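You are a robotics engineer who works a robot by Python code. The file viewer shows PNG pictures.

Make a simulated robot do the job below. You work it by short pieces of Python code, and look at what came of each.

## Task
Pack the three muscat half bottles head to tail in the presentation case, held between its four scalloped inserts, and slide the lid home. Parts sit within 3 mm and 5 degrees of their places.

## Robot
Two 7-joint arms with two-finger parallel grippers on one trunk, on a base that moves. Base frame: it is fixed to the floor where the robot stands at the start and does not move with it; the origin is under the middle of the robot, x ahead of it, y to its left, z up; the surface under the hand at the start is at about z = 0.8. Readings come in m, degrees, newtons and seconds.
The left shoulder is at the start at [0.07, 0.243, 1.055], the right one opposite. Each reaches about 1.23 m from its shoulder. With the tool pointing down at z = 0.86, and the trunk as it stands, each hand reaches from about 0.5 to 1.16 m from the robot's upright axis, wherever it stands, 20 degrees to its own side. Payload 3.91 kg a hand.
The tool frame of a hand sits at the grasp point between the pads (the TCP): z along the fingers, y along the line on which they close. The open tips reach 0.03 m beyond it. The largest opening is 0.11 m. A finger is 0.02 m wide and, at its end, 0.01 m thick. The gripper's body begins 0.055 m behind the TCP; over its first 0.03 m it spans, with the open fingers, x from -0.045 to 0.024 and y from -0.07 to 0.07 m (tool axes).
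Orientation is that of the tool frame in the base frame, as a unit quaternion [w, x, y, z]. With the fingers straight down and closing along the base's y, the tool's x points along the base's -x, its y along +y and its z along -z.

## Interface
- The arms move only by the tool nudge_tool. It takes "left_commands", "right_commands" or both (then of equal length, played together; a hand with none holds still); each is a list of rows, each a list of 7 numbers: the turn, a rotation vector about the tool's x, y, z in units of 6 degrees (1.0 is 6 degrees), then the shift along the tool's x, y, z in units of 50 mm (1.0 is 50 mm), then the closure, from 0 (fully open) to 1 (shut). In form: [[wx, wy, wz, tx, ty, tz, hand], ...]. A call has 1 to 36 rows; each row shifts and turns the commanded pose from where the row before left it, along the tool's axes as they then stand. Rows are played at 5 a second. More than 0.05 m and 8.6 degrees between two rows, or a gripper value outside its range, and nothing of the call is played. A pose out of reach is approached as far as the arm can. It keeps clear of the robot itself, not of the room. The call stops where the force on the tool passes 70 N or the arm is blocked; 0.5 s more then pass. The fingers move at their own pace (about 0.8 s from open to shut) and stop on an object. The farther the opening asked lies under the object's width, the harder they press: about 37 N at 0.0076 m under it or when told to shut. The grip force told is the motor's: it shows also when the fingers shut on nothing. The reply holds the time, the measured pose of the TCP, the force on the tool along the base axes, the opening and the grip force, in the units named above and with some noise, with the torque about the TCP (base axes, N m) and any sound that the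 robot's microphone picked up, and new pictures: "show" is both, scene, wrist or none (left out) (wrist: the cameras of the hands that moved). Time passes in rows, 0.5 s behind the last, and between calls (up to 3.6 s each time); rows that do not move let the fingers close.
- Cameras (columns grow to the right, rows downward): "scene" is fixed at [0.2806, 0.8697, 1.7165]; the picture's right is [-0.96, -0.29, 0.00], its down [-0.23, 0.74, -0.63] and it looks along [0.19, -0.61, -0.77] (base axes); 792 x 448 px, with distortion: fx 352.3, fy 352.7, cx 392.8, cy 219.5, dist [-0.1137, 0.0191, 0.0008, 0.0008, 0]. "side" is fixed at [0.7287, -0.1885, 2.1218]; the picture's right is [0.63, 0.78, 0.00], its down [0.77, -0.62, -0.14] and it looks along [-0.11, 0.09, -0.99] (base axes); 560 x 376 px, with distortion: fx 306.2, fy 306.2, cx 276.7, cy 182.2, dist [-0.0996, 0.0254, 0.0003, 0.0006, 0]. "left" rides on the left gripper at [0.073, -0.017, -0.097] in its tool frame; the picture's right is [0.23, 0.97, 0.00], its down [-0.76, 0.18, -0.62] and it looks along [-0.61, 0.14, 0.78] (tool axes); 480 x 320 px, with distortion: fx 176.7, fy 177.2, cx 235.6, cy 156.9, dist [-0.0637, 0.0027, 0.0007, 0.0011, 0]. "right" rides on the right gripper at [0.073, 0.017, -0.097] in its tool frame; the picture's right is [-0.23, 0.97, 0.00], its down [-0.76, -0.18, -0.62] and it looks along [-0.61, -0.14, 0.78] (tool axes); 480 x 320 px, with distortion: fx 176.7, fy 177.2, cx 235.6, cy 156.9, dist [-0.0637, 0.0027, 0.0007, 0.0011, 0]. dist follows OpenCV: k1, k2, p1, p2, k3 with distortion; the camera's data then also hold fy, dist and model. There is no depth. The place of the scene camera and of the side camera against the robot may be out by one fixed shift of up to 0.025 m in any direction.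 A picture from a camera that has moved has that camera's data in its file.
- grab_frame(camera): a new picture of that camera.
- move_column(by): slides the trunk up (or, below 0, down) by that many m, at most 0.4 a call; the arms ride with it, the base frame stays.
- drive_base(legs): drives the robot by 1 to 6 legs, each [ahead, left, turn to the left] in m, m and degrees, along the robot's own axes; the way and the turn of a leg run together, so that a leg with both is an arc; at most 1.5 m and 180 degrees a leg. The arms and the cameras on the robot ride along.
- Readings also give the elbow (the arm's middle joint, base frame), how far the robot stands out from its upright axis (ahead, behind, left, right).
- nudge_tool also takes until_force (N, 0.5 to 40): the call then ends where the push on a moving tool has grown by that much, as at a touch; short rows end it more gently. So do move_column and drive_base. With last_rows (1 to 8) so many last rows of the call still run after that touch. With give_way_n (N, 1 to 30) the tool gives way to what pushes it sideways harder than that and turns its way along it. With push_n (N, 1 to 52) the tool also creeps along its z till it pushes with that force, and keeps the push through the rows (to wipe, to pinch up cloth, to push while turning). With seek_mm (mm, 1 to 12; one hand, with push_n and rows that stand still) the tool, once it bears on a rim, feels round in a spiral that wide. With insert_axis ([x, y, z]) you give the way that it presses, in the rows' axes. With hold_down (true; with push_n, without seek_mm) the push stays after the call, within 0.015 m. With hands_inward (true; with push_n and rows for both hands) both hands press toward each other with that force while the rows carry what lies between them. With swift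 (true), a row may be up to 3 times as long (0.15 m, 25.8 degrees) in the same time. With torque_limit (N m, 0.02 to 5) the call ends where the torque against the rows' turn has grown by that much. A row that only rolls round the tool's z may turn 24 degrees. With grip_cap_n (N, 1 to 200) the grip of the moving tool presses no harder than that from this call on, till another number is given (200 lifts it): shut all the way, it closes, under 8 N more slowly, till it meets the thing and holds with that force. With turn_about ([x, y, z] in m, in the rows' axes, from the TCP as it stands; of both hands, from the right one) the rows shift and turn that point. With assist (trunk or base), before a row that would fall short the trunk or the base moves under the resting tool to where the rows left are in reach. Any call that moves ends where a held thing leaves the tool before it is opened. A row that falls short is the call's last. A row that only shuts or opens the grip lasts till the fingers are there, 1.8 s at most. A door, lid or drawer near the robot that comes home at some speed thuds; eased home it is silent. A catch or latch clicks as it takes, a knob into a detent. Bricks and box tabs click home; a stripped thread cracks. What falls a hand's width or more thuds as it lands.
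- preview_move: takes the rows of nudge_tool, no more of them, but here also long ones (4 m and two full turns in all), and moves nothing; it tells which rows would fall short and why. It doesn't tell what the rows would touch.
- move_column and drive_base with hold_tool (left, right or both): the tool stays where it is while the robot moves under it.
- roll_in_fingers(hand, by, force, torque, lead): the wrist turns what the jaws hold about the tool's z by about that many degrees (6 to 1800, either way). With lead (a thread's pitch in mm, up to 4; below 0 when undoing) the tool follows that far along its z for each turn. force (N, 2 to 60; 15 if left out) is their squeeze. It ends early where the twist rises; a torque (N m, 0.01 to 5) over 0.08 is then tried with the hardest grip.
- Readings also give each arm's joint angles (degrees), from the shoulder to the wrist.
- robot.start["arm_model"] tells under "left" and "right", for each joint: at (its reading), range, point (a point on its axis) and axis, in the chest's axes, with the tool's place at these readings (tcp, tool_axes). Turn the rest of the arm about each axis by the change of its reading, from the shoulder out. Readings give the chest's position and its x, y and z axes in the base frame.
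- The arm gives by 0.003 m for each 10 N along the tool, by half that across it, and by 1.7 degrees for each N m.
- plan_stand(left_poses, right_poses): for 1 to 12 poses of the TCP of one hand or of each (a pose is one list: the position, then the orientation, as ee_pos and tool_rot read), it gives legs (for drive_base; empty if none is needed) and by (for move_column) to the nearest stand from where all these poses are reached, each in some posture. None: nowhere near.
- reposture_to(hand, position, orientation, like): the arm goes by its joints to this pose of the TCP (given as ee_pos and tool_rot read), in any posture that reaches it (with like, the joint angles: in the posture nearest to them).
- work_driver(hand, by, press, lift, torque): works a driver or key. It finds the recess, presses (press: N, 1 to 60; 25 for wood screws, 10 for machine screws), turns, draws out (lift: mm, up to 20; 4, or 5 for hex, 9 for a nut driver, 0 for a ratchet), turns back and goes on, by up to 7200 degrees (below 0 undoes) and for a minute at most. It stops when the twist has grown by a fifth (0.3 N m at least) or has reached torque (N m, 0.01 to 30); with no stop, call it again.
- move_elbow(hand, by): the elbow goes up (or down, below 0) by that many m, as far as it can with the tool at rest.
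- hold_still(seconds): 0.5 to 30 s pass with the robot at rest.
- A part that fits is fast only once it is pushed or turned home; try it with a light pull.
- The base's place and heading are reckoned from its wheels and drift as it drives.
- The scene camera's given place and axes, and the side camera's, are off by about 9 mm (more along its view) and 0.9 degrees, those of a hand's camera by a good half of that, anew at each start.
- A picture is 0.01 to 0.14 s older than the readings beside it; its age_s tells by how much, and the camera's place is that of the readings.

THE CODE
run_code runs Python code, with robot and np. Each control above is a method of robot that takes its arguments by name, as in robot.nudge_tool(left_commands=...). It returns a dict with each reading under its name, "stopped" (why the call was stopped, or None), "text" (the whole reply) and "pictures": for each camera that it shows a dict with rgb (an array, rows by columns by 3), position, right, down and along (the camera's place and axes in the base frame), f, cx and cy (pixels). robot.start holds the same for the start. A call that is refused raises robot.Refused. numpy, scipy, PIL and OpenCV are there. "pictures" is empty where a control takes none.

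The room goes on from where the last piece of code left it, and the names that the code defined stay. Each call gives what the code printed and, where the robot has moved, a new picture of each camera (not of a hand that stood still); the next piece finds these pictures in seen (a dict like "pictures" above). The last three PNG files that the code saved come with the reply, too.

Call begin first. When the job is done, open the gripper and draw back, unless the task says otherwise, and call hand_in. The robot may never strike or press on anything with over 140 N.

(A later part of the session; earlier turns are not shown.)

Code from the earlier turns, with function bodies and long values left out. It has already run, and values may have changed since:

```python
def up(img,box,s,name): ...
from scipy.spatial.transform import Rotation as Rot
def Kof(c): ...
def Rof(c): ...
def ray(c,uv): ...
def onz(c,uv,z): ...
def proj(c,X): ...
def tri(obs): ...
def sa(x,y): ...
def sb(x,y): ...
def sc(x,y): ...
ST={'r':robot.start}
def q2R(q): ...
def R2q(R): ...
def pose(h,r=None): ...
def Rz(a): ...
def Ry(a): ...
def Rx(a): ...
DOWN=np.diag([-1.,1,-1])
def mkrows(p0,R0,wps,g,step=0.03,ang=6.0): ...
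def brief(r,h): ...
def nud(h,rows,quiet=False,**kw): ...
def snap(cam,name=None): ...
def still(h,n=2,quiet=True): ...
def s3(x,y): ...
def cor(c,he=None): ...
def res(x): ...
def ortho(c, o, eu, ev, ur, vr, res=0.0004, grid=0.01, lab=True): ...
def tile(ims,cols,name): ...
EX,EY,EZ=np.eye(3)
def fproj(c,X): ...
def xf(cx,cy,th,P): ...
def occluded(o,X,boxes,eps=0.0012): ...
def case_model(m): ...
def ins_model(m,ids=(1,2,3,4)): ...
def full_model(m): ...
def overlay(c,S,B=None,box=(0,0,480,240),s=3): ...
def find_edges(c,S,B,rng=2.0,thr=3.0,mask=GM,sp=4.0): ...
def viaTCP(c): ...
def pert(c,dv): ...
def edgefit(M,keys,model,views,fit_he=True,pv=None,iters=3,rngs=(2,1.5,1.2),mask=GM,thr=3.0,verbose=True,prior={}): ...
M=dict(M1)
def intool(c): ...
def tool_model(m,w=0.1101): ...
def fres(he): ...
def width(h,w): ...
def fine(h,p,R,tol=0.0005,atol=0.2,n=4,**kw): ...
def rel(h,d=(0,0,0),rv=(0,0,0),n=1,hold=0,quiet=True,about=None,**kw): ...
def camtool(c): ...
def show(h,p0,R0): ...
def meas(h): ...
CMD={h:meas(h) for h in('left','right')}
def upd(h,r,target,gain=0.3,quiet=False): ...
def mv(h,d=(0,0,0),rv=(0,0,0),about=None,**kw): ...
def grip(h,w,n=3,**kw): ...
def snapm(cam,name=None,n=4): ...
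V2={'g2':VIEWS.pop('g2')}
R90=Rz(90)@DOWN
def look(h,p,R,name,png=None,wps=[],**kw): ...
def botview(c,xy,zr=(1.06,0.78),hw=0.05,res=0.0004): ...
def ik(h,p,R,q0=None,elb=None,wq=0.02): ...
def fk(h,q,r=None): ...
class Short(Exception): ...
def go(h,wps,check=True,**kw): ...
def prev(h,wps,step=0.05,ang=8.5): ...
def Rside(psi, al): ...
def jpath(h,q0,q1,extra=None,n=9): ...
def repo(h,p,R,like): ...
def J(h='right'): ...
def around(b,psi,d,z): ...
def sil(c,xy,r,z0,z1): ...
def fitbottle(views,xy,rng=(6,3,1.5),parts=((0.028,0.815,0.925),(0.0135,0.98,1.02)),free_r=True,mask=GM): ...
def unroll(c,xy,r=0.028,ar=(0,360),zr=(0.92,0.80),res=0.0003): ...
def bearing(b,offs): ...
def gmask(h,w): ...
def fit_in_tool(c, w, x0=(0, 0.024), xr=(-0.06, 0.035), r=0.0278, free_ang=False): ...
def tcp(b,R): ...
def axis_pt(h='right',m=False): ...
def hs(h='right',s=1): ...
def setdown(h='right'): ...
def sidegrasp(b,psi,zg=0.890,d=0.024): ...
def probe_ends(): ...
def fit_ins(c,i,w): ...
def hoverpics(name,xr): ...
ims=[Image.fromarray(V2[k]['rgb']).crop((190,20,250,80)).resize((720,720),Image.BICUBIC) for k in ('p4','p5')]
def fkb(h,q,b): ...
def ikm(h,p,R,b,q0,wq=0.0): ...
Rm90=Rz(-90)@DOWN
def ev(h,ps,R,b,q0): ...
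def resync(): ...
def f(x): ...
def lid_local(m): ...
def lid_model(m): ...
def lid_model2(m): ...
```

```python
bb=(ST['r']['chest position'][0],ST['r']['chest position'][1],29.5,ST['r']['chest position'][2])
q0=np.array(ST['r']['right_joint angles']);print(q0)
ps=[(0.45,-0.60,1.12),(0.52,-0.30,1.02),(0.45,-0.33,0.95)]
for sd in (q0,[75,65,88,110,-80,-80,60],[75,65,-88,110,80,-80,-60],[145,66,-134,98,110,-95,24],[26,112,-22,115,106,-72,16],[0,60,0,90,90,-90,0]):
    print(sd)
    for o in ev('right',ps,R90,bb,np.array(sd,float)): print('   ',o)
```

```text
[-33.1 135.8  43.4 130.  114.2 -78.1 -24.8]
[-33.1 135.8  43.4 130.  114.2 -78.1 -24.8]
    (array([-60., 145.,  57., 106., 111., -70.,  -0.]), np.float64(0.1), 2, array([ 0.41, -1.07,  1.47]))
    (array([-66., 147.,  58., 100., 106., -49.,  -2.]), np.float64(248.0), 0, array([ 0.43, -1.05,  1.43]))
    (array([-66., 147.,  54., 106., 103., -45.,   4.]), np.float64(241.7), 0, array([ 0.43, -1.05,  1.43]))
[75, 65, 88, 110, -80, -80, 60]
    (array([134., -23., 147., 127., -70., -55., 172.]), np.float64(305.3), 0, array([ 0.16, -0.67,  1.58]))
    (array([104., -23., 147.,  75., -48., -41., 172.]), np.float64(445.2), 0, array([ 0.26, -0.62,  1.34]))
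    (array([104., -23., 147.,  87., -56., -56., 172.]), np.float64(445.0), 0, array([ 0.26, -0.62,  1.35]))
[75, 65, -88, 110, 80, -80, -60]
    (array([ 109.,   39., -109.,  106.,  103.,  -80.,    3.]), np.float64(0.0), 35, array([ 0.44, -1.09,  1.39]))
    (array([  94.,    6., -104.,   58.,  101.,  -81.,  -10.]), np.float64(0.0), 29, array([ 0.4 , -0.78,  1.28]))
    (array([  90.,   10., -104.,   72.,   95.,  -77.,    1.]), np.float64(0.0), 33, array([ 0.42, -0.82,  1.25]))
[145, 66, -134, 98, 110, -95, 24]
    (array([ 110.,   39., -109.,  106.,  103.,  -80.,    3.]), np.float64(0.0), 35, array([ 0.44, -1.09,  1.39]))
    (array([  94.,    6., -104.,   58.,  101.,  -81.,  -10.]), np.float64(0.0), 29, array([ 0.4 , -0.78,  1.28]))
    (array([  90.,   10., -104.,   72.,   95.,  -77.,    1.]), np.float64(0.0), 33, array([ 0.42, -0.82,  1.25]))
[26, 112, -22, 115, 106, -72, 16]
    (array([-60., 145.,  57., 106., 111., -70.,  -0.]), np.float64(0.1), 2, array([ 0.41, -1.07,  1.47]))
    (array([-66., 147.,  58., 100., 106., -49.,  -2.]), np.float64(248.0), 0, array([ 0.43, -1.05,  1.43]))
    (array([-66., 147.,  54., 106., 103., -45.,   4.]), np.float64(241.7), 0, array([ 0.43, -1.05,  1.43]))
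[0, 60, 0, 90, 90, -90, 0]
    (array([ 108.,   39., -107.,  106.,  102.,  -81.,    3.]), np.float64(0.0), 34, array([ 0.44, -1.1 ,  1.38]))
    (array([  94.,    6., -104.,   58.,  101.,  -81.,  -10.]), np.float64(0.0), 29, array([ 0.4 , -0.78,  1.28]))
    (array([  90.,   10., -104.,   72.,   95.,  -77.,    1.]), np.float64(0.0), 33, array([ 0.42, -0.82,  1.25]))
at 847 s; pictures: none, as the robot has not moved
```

```python
Rr=Rz(40)@DOWN
for p in [(0.50,-1.00,1.25),(0.42,-1.15,1.25),(0.35,-1.25,1.25)]:
    qa,e1,m1=ikm('right',np.array(p),Rr,bb,q0,0.002);qb,e2,m2=ikm('right',np.array(p),Rr,bb,np.array([110,60,-109,106,103,-80,3.]),0.002)
    print(p,qa.round(0),round(e1,1),qb.round(0),round(e2,1));jpath('right',qa,qb,n=6)
```

```text
(0.5, -1.0, 1.25) [-10. 115.  16. 116. 115. -83.  20.] 0.0 [ 138.   79. -121.  116.  105. -100.   26.] 0.0
0.0 [ 0.5  -1.    1.25] z [-0.01 -0.   -1.  ] x [-0.77 -0.64  0.01] elb [ 0.22 -1.41  1.48]
0.2 [ 0.49 -1.11  1.24] z [-0.01  0.08 -1.  ] x [-0.87 -0.49 -0.03] elb [ 0.16 -1.49  1.41]
0.4 [ 0.49 -1.13  1.2 ] z [-0.06  0.19 -0.98] x [-0.89 -0.45 -0.03] elb [ 0.15 -1.52  1.32]
0.6 [ 0.49 -1.08  1.18] z [-0.11  0.22 -0.97] x [-0.86 -0.52 -0.02] elb [ 0.19 -1.5   1.26]
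0.8 [ 0.5  -1.02  1.19] z [-0.1   0.15 -0.98] x [-0.8  -0.61 -0.01] elb [ 0.25 -1.46  1.27]
1.0 [ 0.5  -1.    1.25] z [-0.01 -0.   -1.  ] x [-0.77 -0.64  0.01] elb [ 0.27 -1.43  1.34]
(0.42, -1.15, 1.25) [ 33. 118. -27. 125. 115. -85.   9.] 0.0 [ 34. 117. -27. 125. 114. -86.   9.] 0.0
0.0 [ 0.42 -1.15  1.25] z [-0.01 -0.   -1.  ] x [-0.77 -0.64  0.01] elb [ 0.07 -1.5   1.47]
0.2 [ 0.42 -1.15  1.25] z [-0.01 -0.   -1.  ] x [-0.77 -0.64  0.01] elb [ 0.07 -1.5   1.47]
0.4 [ 0.42 -1.15  1.25] z [-0.01 -0.   -1.  ] x [-0.77 -0.64  0.01] elb [ 0.07 -1.5   1.47]
0.6 [ 0.42 -1.15  1.25] z [-0.01 -0.   -1.  ] x [-0.77 -0.64  0.01] elb [ 0.07 -1.5   1.47]
0.8 [ 0.42 -1.15  1.25] z [-0.01 -0.   -1.  ] x [-0.77 -0.64  0.01] elb [ 0.07 -1.5   1.46]
1.0 [ 0.42 -1.15  1.25] z [-0.01 -0.   -1.  ] x [-0.77 -0.64  0.01] elb [ 0.07 -1.5   1.46]
(0.35, -1.25, 1.25) [ 58. 125. -48. 129. 113. -90.  -0.] 0.0 [ 58. 125. -48. 129. 113. -91.  -0.] 0.0
0.0 [ 0.35 -1.25  1.25] z [-0.01 -0.   -1.  ] x [-0.77 -0.64  0.01] elb [-0.05 -1.54  1.43]
0.2 [ 0.35 -1.25  1.25] z [-0.01 -0.   -1.  ] x [-0.77 -0.64  0.01] elb [-0.05 -1.54  1.42]
0.4 [ 0.35 -1.25  1.25] z [-0.01 -0.   -1.  ] x [-0.77 -0.64  0.01] elb [-0.05 -1.54  1.42]
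0.6 [ 0.35 -1.25  1.25] z [-0.01 -0.   -1.  ] x [-0.77 -0.64  0.01] elb [-0.05 -1.54  1.42]
0.8 [ 0.35 -1.25  1.25] z [-0.01 -0.   -1.  ] x [-0.77 -0.64  0.01] elb [-0.05 -1.54  1.42]
1.0 [ 0.35 -1.25  1.25] z [-0.01 -0.   -1.  ] x [-0.77 -0.64  0.01] elb [-0.05 -1.54  1.42]
at 847 s; pictures: none, as the robot has not moved
```

```python
p=np.array((0.47,-1.05,1.25))
go('right',[(p,Rr)])
qb,e2,m2=ikm('right',p,Rr,bb,np.array([138,79,-121,116,105,-100,26.]),0.02);print(qb,e2,J('right'))
jpath('right',J('right'),qb,n=5)
repo('right',p,Rr,qb)
prev('right',[((0.45,-0.60,1.12),R90),((0.52,-0.30,1.02),R90),((0.45,-0.33,0.95),R90)])
print(meas('left')[0],CMD['left'][0])
```

```text
err [-0.1 -1.3 -0.7] [0.34 0.05 0.02] [852s] right p=[ 0.4694 -1.0512  1.2493] z=[-0.002  0.006 -1.   ] y=[-0.645  0.765  0.006] F=[-0.4, 0.4, 0.3] T=[-0.06, 0.01, 0.02] w=0.0183 gf=0.1 stop=None
[0.1, 99.2, 17.5, 121.3, 107.2, -99.5, 23.8] [0.2135, -1.4763, 1.3458]
[ 140.3475   85.797  -120.159   120.3378  103.7204 -105.9219   25.0305] 0.029609530245477963 None
[0.1, 99.2, 17.5, 121.3, 107.2, -99.5, 23.8] [0.2135, -1.4763, 1.3458]
Traceback (most recent call last):
  File "code117", line 5, in <module>
    jpath('right',J('right'),qb,n=5)
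    ~~~~~^^^^^^^^^^^^^^^^^^^^^^^^^^^
  File "code34", line 4, in jpath
    p,R,pts=fk(h,np.array(q0)*(1-t)+np.array(q1)*t);print(round(t,2),p.round(2),'z',R[:,2].round(2),'x',R[:,0].round(2),'elb',pts[3].round(2))
                 ~~~~~~~~~~~~^^~~~~
TypeError: unsupported operand type(s) for *: 'NoneType' and 'float'
at 852 s; pictures: scene, right, side
```

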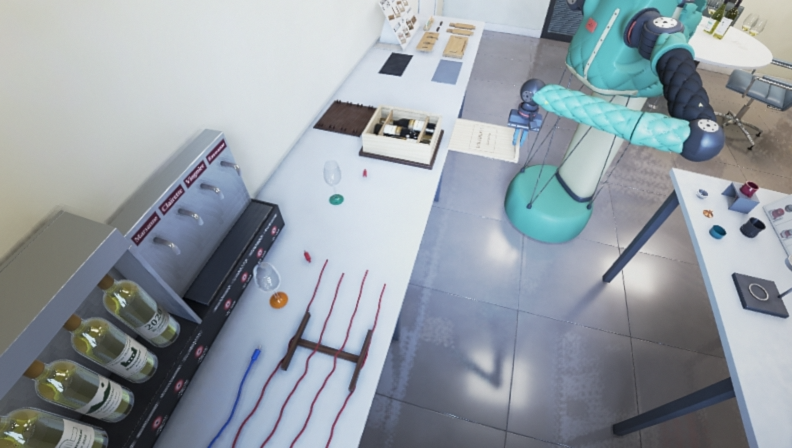

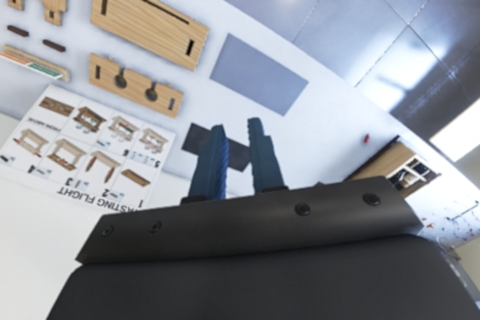

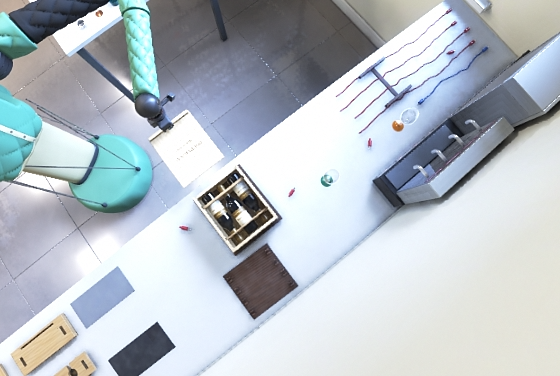

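```python
jpath('right',ST['r']['right_joint angles'],qb,n=5)
repo('right',p,Rr,qb)
prev('right',[((0.45,-0.60,1.12),R90),((0.52,-0.30,1.02),R90),((0.45,-0.33,0.95),R90)])
print(meas('left')[0],CMD['left'][0],ST['r']['chest position'])
```

```text
0.0 [ 0.46 -1.05  1.26] z [ 0.01  0.01 -1.  ] x [-0.77 -0.64 -0.01] elb [ 0.21 -1.48  1.35]
0.25 [ 0.46 -1.09  1.24] z [-0.02  0.05 -1.  ] x [-0.81 -0.59 -0.02] elb [ 0.19 -1.5   1.31]
0.5 [ 0.46 -1.09  1.22] z [-0.04  0.09 -1.  ] x [-0.81 -0.59 -0.02] elb [ 0.2  -1.5   1.27]
0.75 [ 0.47 -1.06  1.23] z [-0.04  0.07 -1.  ] x [-0.78 -0.63 -0.01] elb [ 0.22 -1.48  1.26]
1.0 [ 0.47 -1.05  1.25] z [-0.01 -0.   -1.  ] x [-0.77 -0.64  0.01] elb [ 0.23 -1.47  1.29]
err [0.2 0.1 0. ] [-0.14  0.09 -0.17] [862s] right p=[ 0.4695 -1.0493  1.25  ] z=[-0.001 -0.004 -1.   ] y=[-0.641  0.767 -0.003] F=[-0.5, -0.3, 1.1] T=[0.04, -0.01, 0.01] w=0.0183 gf=0.1 stop=None
[131.0, 86.5, -109.0, 121.4, 103.7, -107.2, 26.3] [0.234, -1.4736, 1.287]
20 every row is in reach
[ 0.1203 -0.2757  0.9246] [ 0.1197 -0.2746  0.9244] [-0.2529, -0.8534, 1.2524]
at 862 s; pictures: scene, side
```

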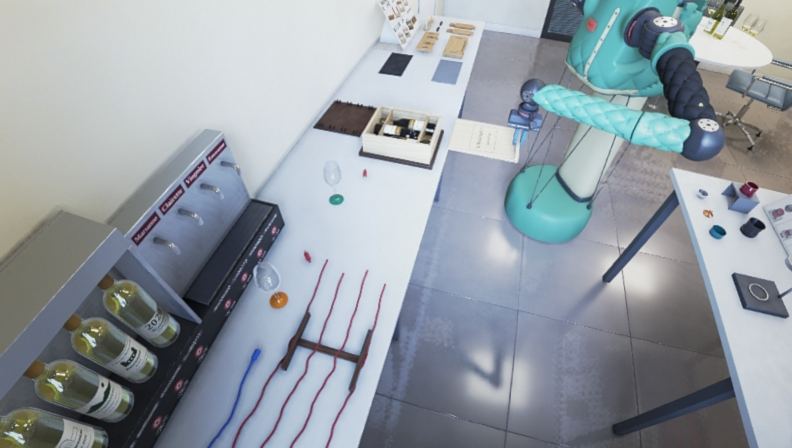

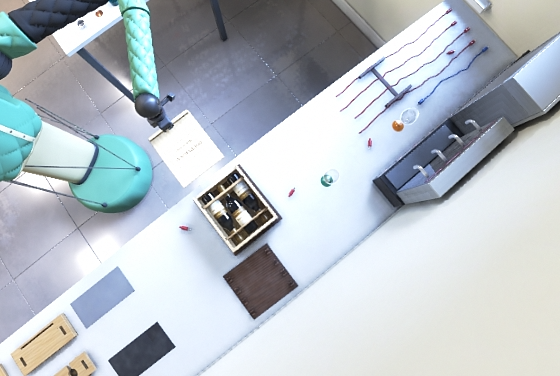

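```python
grip('right',0.11,1)
look('right',(0.52,-0.33,1.03),R90,'n1',wps=[((0.45,-0.60,1.12),R90)])
look('right',(0.42,-0.33,0.97),R90,'n2')
look('right',(0.47,-0.27,1.00),Rz(20)@DOWN,'n3')
print(ST['r']['right_joint angles'],ST['r']['right_elbow'],ST['r']['chest position'],meas('left')[0])
S,B=case_model(M)
tile([overlay(V2[k],S,B,(0,0,480,240),3) for k in('n1','n2')],1,'a.png');overlay(V2['n3'],S,B,(0,0,480,240),3).save('b.png')
```

```text
err [ 0.6 -0.8 -0.8] [ 0.29 -0.09 -0.1 ] [863s] right p=[ 0.4698 -1.0498  1.2497] z=[ 0.001  0.004 -1.   ] y=[-0.641  0.767  0.003] F=[-0.8, -0.8, -0.6] T=[0.0, 0.02, 0.01] w=0.1096 gf=0.1 stop=None
err [-0.4 -0.2  0.5] [ 0.29 -0.06  0.  ] [870s] right p=[ 0.519  -0.3305  1.0306] z=[ 0.     0.006 -1.   ] y=[-1.  0.  0.] F=[-0.3, 0.8, -0.4] T=[0.01, 0.03, 0.01] w=0.1096 gf=0.1 stop=None
err [0.2 0.5 1.9] [ 0.12 -0.05  0.04] [871s] right p=[ 0.419  -0.3302  0.9728] z=[ 0.     0.003 -1.   ] y=[-1.  0.  0.] F=[-1.1, 0.4, -0.1] T=[0.03, 0.0, 0.01] w=0.1096 gf=0.1 stop=None
err [-0.2 -0.5  0.2] [0.13 0.09 0.15] [874s] right p=[ 0.4696 -0.271   1.0008] z=[-0.002  0.002 -1.   ] y=[-0.345  0.939  0.002] F=[0.0, 0.3, 0.1] T=[-0.01, 0.01, 0.0] w=0.1096 gf=0.1 stop=None
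[99.4, 2.4, -114.1, 62.4, 109.8, -73.3, 64.5] [0.3841, -0.7565, 1.3266] [-0.2528, -0.8455, 1.2517] [ 0.1205 -0.2739  0.9241]
at 874 s; pictures: scene, right, side, a.png, b.png
```

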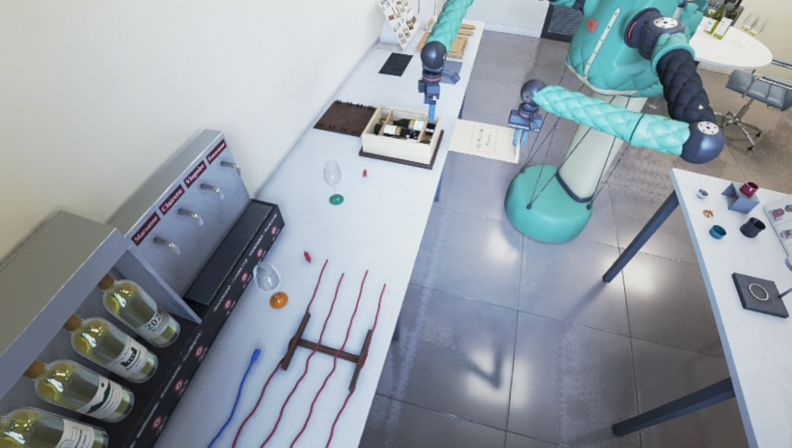

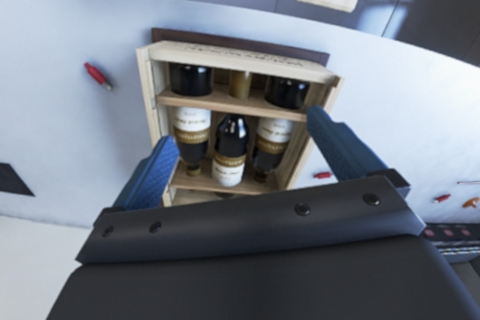

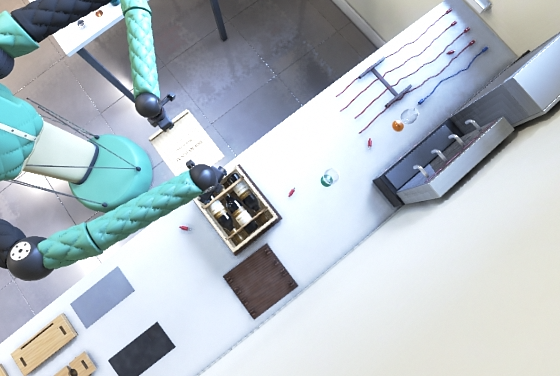

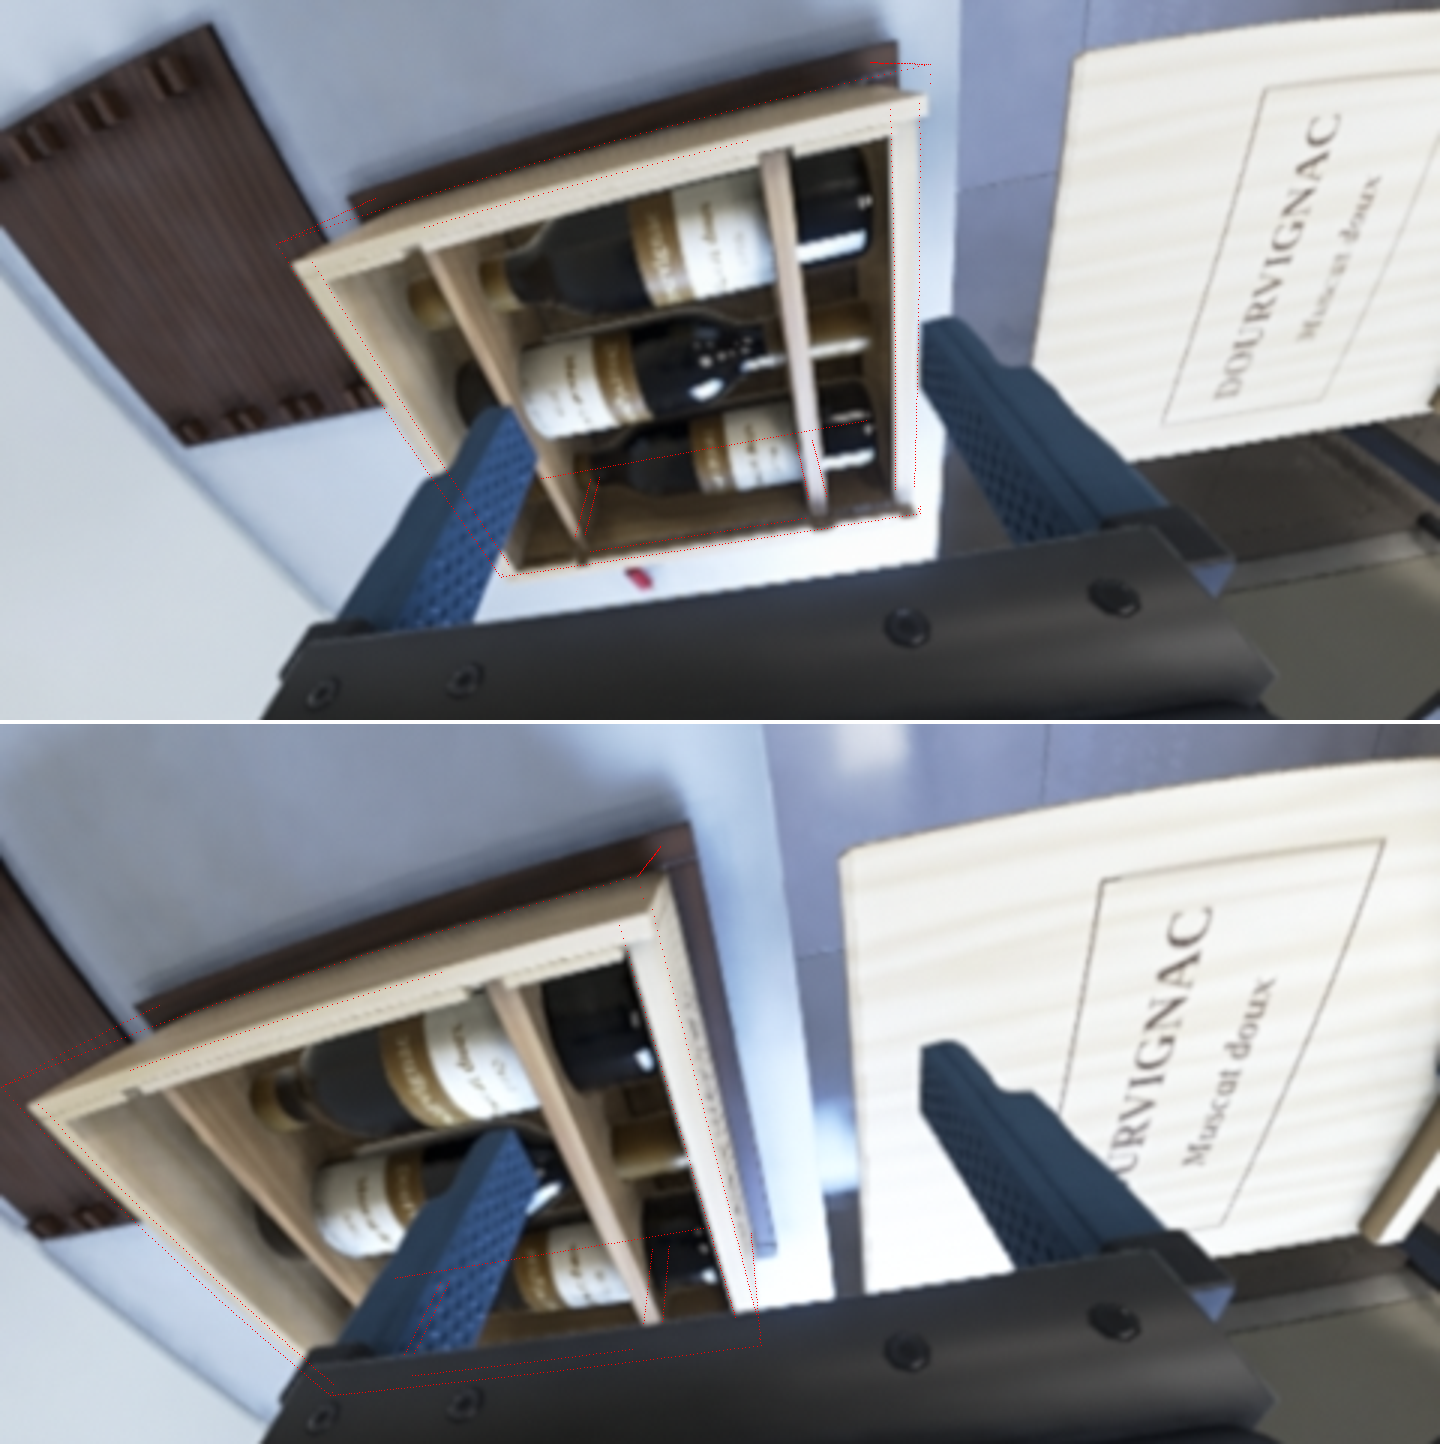

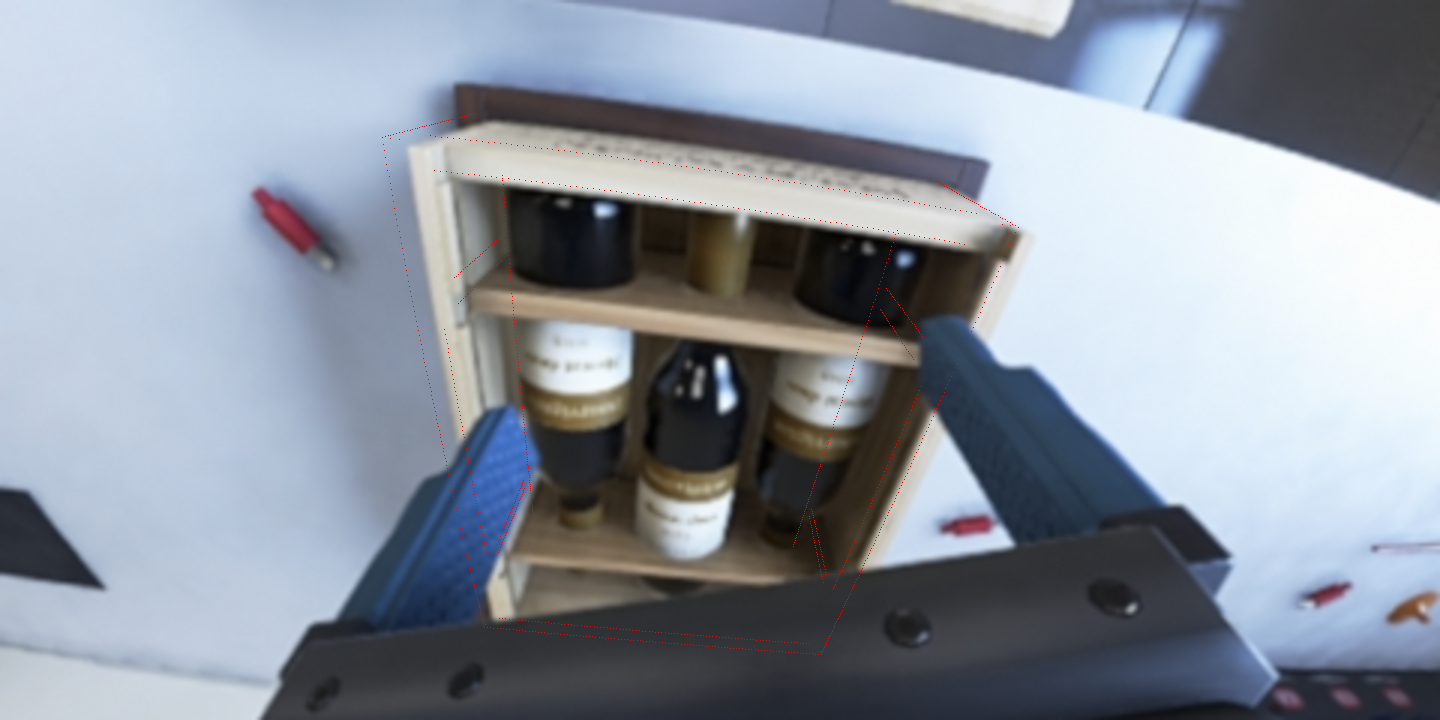

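```python
gmR=gmask('right',0.11)
def case_m2(m):
    S,B=case_model(m)
    return {k:v for k,v in S.items() if not k.startswith(('sl','floor'))},B
M2=dict(M);M2['cy']+=0.0095;M2['cx']-=0.0005
vs={k:V2[k] for k in('n1','n2','n3')}
M2,_,_=edgefit(M2,['cx','cy','th'],case_m2,vs,fit_he=False,rngs=(3,2,1.5),mask=gmR)
M2,_,DV=edgefit(M2,['cx','cy','th','H','Hn'],case_m2,vs,fit_he=False,pv=(0.0007,0.15),rngs=(2,1.5,1.5),mask=gmR)
def lid6(m):
    R=Rot.from_euler('ZYX',[m['th'],m['pi'],m['ro']]).as_matrix();o=np.array([m['xf'],m['yf'],m['zf']]);L=m['Ll'];W=m['Wl']/2
    S={'sideL':((-L+0.02,W,0),(-0.01,W,0)),'sideRb':((-L+0.02,-W,-m['tb']),(-0.01,-W,-m['tb'])),'front':((0,-W+0.005,-m['tb']*m['fb']),(0,W-0.005,-m['tb']*m['fb']))}
    return {k:np.array(v)@R.T+o for k,v in S.items()},[]
pl=CMD['left'][0];print(pl)
L6=dict(xf=pl[0]-0.007+0.2585,yf=pl[1],zf=pl[2]-0.0315,th=0.,pi=0.,ro=0.,Ll=0.2585,Wl=0.206,tb=0.005,fb=1.)
S,B=case_m2(M2);S.update(lid6(L6)[0])
tile([overlay(V2[k],S,B,(0,0,480,240),3) for k in('n1','n2')],1,'a.png');overlay(V2['n3'],S,B,(0,0,480,240),3).save('b.png')
```

```text
rms {'n1': (198, 0.62), 'n2': (159, 0.75), 'n3': (149, 0.67)} med 0.472
{'cx': 565.37, 'cy': -265.99, 'th': 0.01}
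rms {'n1': (201, 0.27), 'n2': (182, 0.3), 'n3': (153, 0.28)} med 0.129
{'cx': 564.7, 'cy': -266.16, 'th': 0.01, 'H': 897.71, 'Hn': 885.17}
[[-0.02 -0.23  1.85  0.03 -0.02 -0.01]
 [ 2.47  0.01 -0.68 -0.09  0.59 -0.01]
 [-1.    0.21 -0.03  0.11  0.08  0.01]]
[ 0.1197 -0.2746  0.9244]
at 874 s; pictures: a.png, b.png
```

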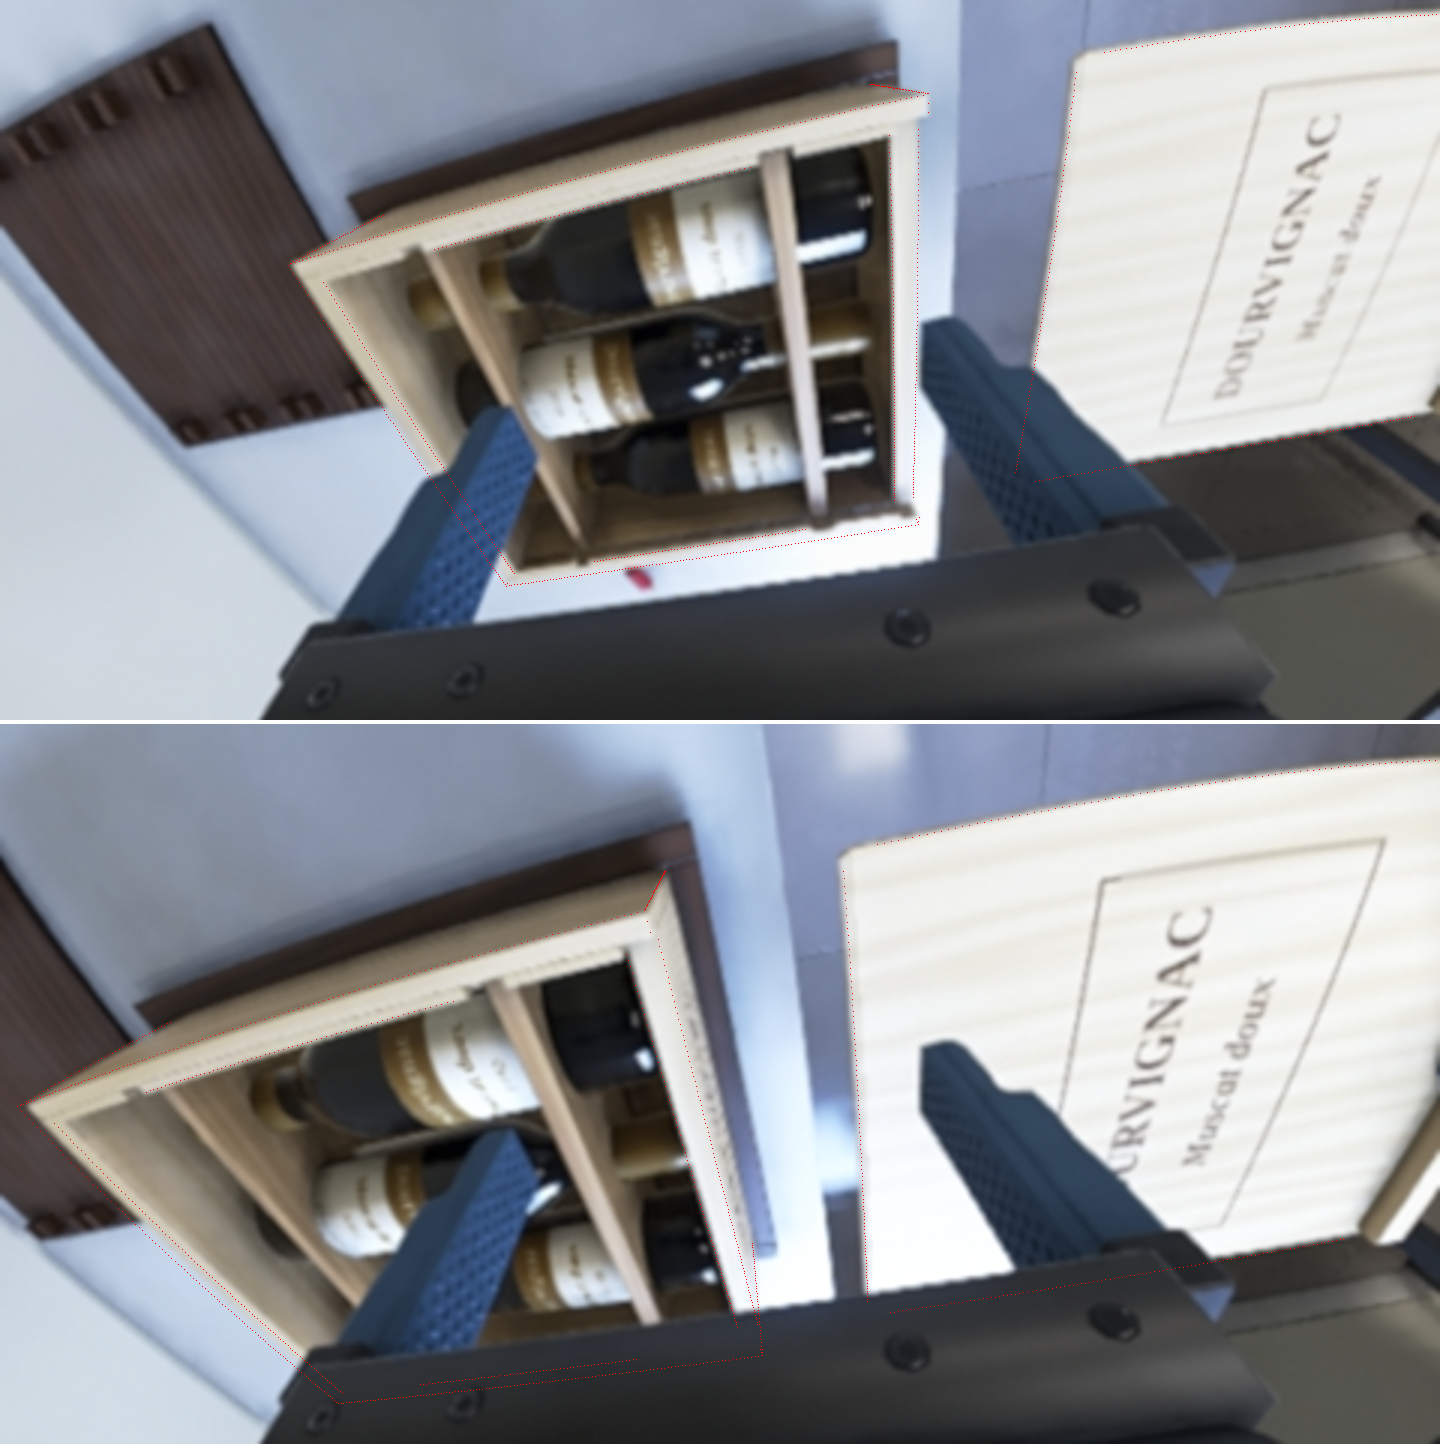

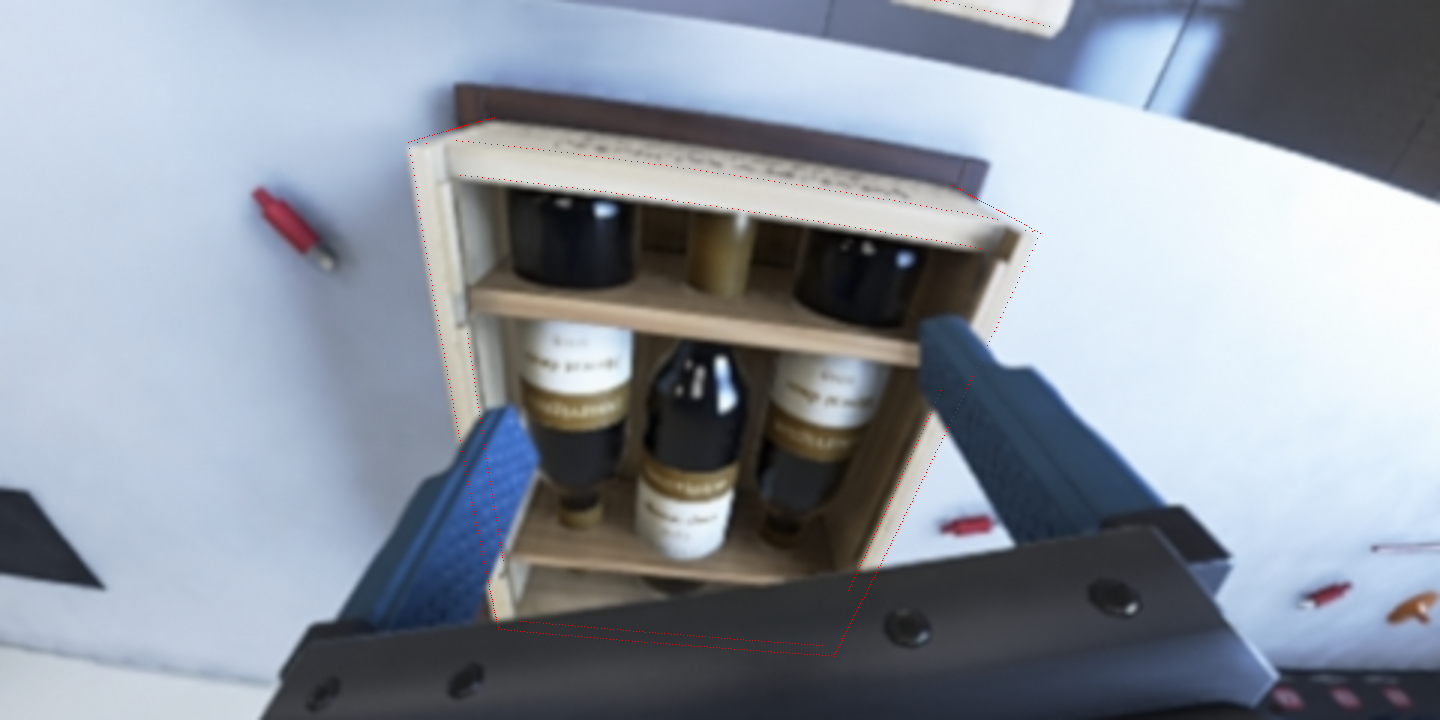

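```python
go('right',[((0.45,-0.30,0.98),R90)])
go('left',[((0.172,-0.2662,0.9245),Rm90)],step=0.01,hold=2,until_force=3)
hs('left',0.5)
look('right',(0.445,-0.297,0.955),R90,'n4')
prev('right',[((0.445,-0.10,0.955),R90)])
look('right',(0.445,-0.10,0.955),R90,'n5')
ims=[ortho(V2['n4'],(0,0,0.892),EY,EX,(-0.345,-0.395),(0.465,0.405),0.00007,grid=0.005),ortho(V2['n5'],(0,0,0.892),EY,EX,(-0.137,-0.187),(0.465,0.405),0.00007,grid=0.005)]
tile(ims[::-1],2,'a.png')
```

```text
err [ 0.2 -1.   0.3] [-0.19 -0.1  -0.03] [877s] right p=[ 0.4497 -0.3004  0.9805] z=[ 0.003 -0.003 -1.   ] y=[-1.    -0.    -0.003] F=[-0.3, 0.4, -0.4] T=[0.0, -0.03, 0.0] w=0.1096 gf=0.0 stop=None
err [ 0.8  0.3 -0.5] [ 0.04  0.03 -0.09] [880s] left p=[ 0.1731 -0.2657  0.924 ] z=[-0.001  0.001 -1.   ] y=[ 1.    -0.001 -0.001] F=[-1.2, -0.3, -1.0] T=[0.01, 0.18, -0.02] w=0.0135 gf=36.8 stop=None
[880s] left p=[ 0.173  -0.2657  0.9239] z=[-0.004  0.001 -1.   ] y=[ 1.    -0.001 -0.004] F=[-0.5, -0.1, -2.1] T=[0.01, 0.18, -0.04] w=0.0135 gf=36.9 stop=None
err [ 0.3  0.6 -0.6] [0.05 0.01 0.01] [881s] right p=[ 0.4452 -0.2964  0.9542] z=[ 0. -0. -1.] y=[-1.    -0.001  0.   ] F=[0.3, -0.2, -0.5] T=[-0.03, 0.03, 0.0] w=0.1096 gf=0.0 stop=None
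4 right hand would fall short: row 4 (row 4: joint 2 at its end (1 is at the shoulder); short by 0.036 m and 0.0 degrees; no clear posture reaches the last pose from here; it does with the base 0.2 m ahead and 0.0 to the left; with assist the robot looks for a place from which the rows are in reach)
!! far from target
err [  1.2 -37.2   0.5] [-0.09  0.22 -0.06] [883s] right p=[ 0.4459 -0.1372  0.9557] z=[-0.003 -0.003 -1.   ] y=[-1.     0.     0.003] F=[-0.5, 0.0, -0.4] T=[-0.02, -0.01, 0.0] w=0.1096 gf=0.0 stop=None
   >> right hand out of reach, approached as far as the arm can: row 6 (row 6: joint 2 at its end (1 is at the shoulder); short by 0.009 m and 0.0 degrees)
Traceback (most recent call last):
  File "code121", line 7, in <module>
    look('right',(0.445,-0.10,0.955),R90,'n5')
    ~~~~^^^^^^^^^^^^^^^^^^^^^^^^^^^^^^^^^^^^^^
  File "code26", line 7, in look
    go(h,wps+[(p,R)],hold=2,**kw); c=snapm(h,name)
    ~~^^^^^^^^^^^^^^^^^^^^^^^^^^^
  File "code33", line 17, in go
    if 'out of reach' in r['text']: raise Short(r['text'].split('\n')[-1])
                                    ^^^^^^^^^^^^^^^^^^^^^^^^^^^^^^^^^^^^^^
Short: chest axes: [[0.8703, 0.4925, -0.0109], [-0.4925, 0.8703, -0.0047], [0.0071, 0.0095, 0.9999]]
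at 883 s; pictures: scene, right, left, side
```

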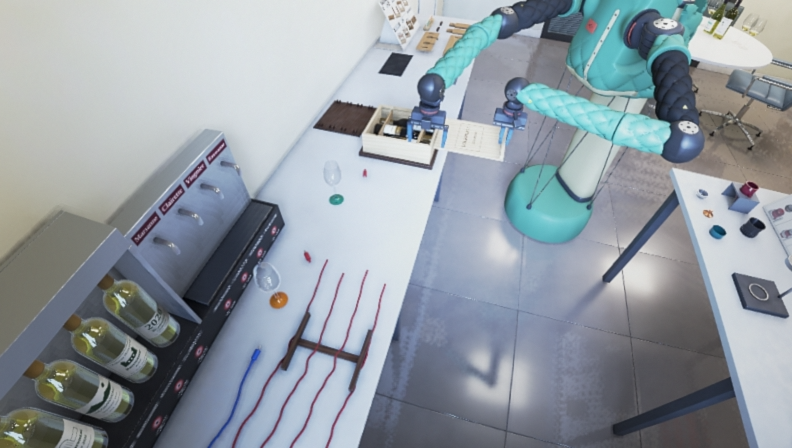

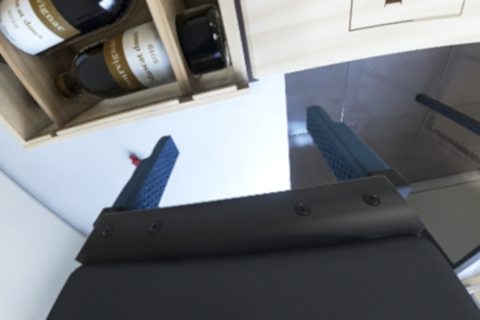

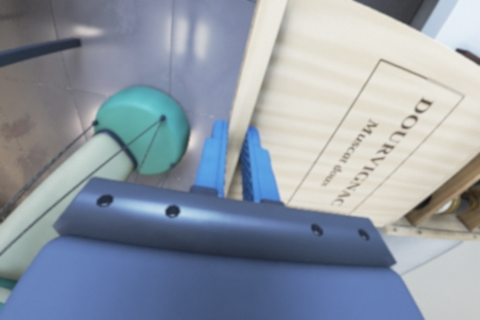

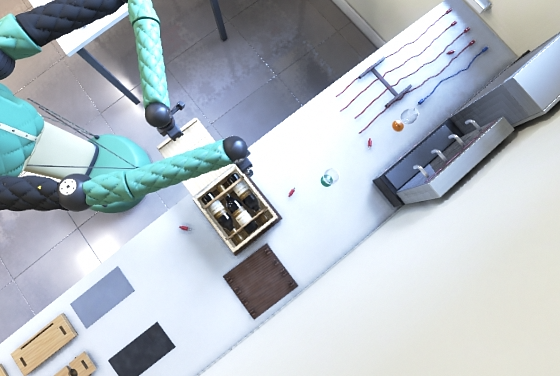

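```python
look('right',(0.445,-0.145,0.955),R90,'n5')
ims=[ortho(V2['n4'],(0,0,0.892),EY,EX,(-0.345,-0.395),(0.465,0.405),0.00007,grid=0.005),ortho(V2['n5'],(0,0,0.892),EY,EX,(-0.137,-0.187),(0.465,0.405),0.00007,grid=0.005)]
tile(ims[::-1],2,'a.png')
print(meas('left')[0],CMD['left'][0])
```

```text
err [-2.2  1.6 -0.5] [-0.09  0.01  0.08] [884s] right p=[ 0.4426 -0.1434  0.9551] z=[ 0.    -0.003 -1.   ] y=[-1.  0.  0.] F=[-0.1, -0.6, 0.6] T=[0.0, -0.03, 0.01] w=0.1096 gf=0.1 stop=None
[ 0.1716 -0.2651  0.9249] [ 0.1722 -0.2661  0.9244]
at 884 s; pictures: scene, right, side, a.png
```

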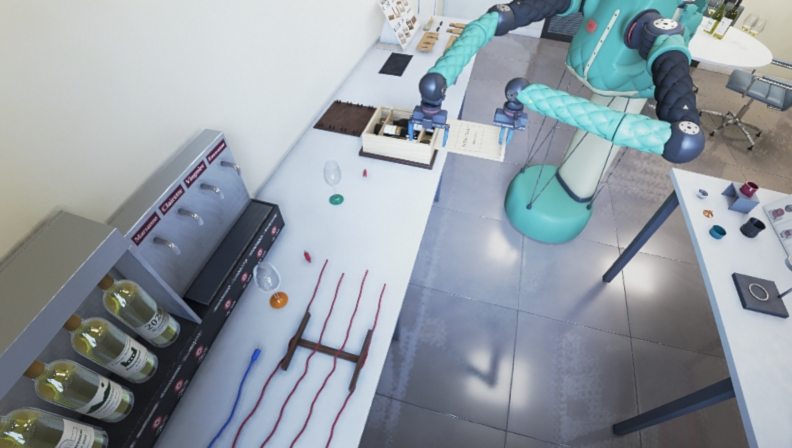

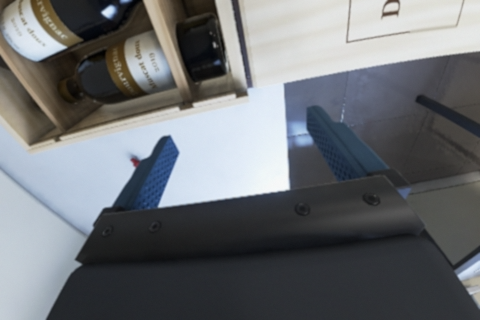

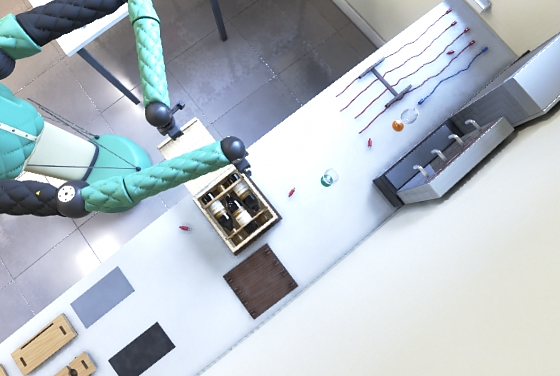

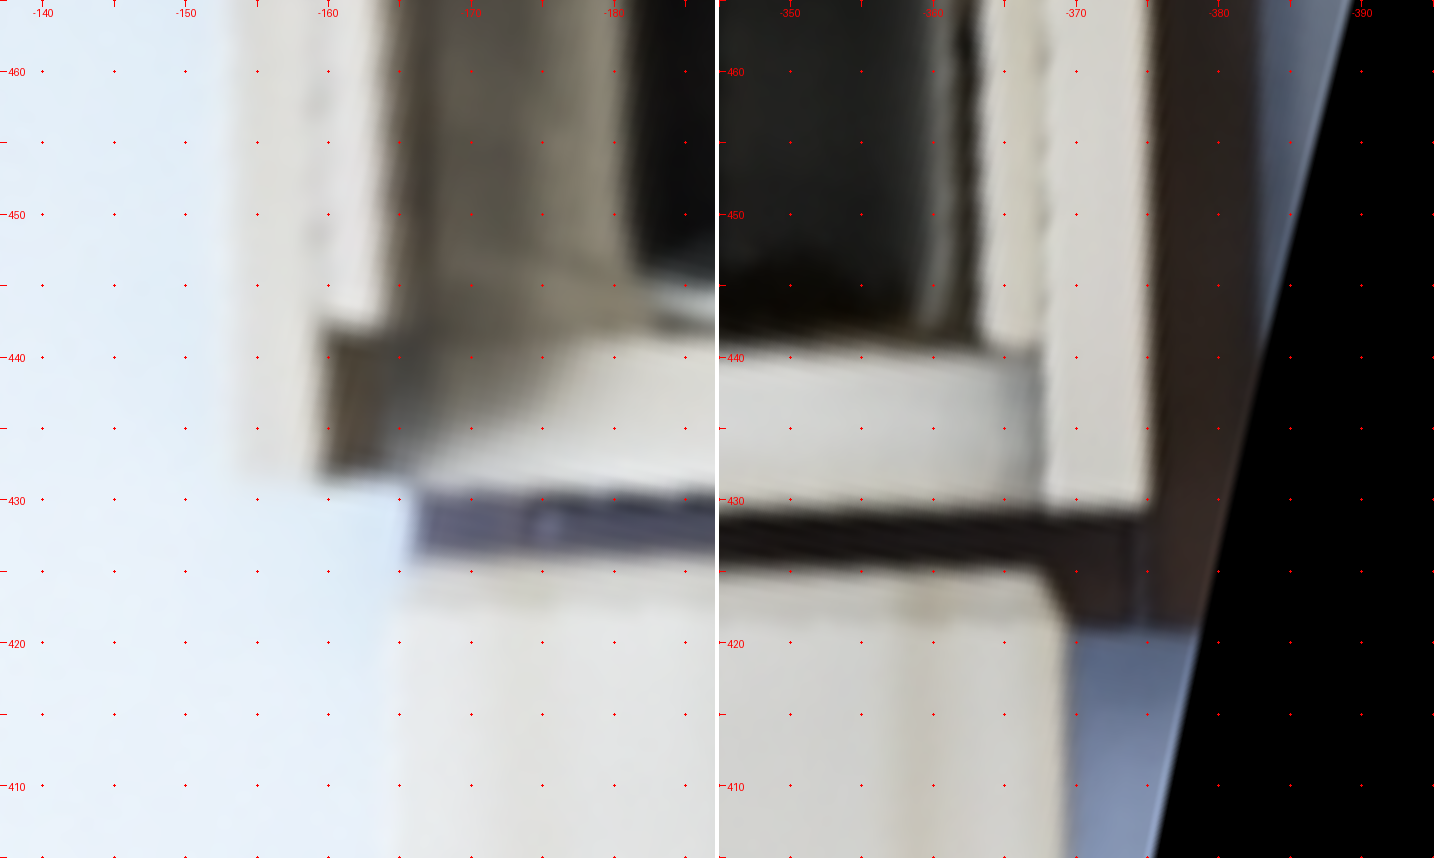

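```python
look('right',(0.445,-0.297,0.955),R90,'n6')
go('left',[((0.172,-0.2640,0.9265),Rm90)],step=0.003,hold=2)
hs('left',0.5)
c=snapm('right','n6');im0=ortho(c,(0,0,0.892),EY,EX,(-0.345,-0.395),(0.465,0.405),0.00007,grid=0.005)
r=go('left',[((0.184,-0.2640,0.9265),Rm90)],step=0.003,hold=2,until_force=2.5)
F,T=hs('left',0.6)
c=snapm('right','n7');im1=ortho(c,(0,0,0.892),EY,EX,(-0.345,-0.395),(0.465,0.405),0.00007,grid=0.005)
tile([im0,im1],2,'a.png')
```

```text
err [ 0.1  0.2 -2.1] [-0.03 -0.1  -0.  ] [886s] right p=[ 0.4453 -0.2968  0.9532] z=[ 0.001 -0.001 -1.   ] y=[-1.    -0.    -0.001] F=[0.3, -0.1, 0.5] T=[0.04, 0.0, 0.02] w=0.1096 gf=0.0 stop=None
err [-0.2  0.2  0.6] [ 0.01  0.08 -0.09] [887s] left p=[ 0.1718 -0.2642  0.9265] z=[-0.001  0.001 -1.   ] y=[ 1.    -0.001 -0.001] F=[0.1, 1.3, -1.1] T=[0.02, 0.16, -0.03] w=0.0135 gf=36.8 stop=None
[888s] left p=[ 0.1718 -0.2642  0.9265] z=[-0.004  0.001 -1.   ] y=[ 1.    -0.001 -0.004] F=[0.6, -0.7, -1.8] T=[0.0, 0.17, 0.0] w=0.0135 gf=36.8 stop=None
err [ 0.3 -1.  -0.3] [ 0.    0.11 -0.06] [889s] left p=[ 0.1848 -0.2644  0.9259] z=[-0.001  0.001 -1.   ] y=[ 1.    -0.001 -0.001] F=[0.3, 0.9, -1.9] T=[0.04, 0.17, -0.01] w=0.0135 gf=36.9 stop=None
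[890s] left p=[ 0.1848 -0.2644  0.9258] z=[-0.004  0.001 -1.   ] y=[ 1.    -0.001 -0.004] F=[-1.3, 0.2, -1.6] T=[0.01, 0.21, 0.03] w=0.0135 gf=36.9 stop=None
at 890 s; pictures: scene, right, left, side, a.png
```

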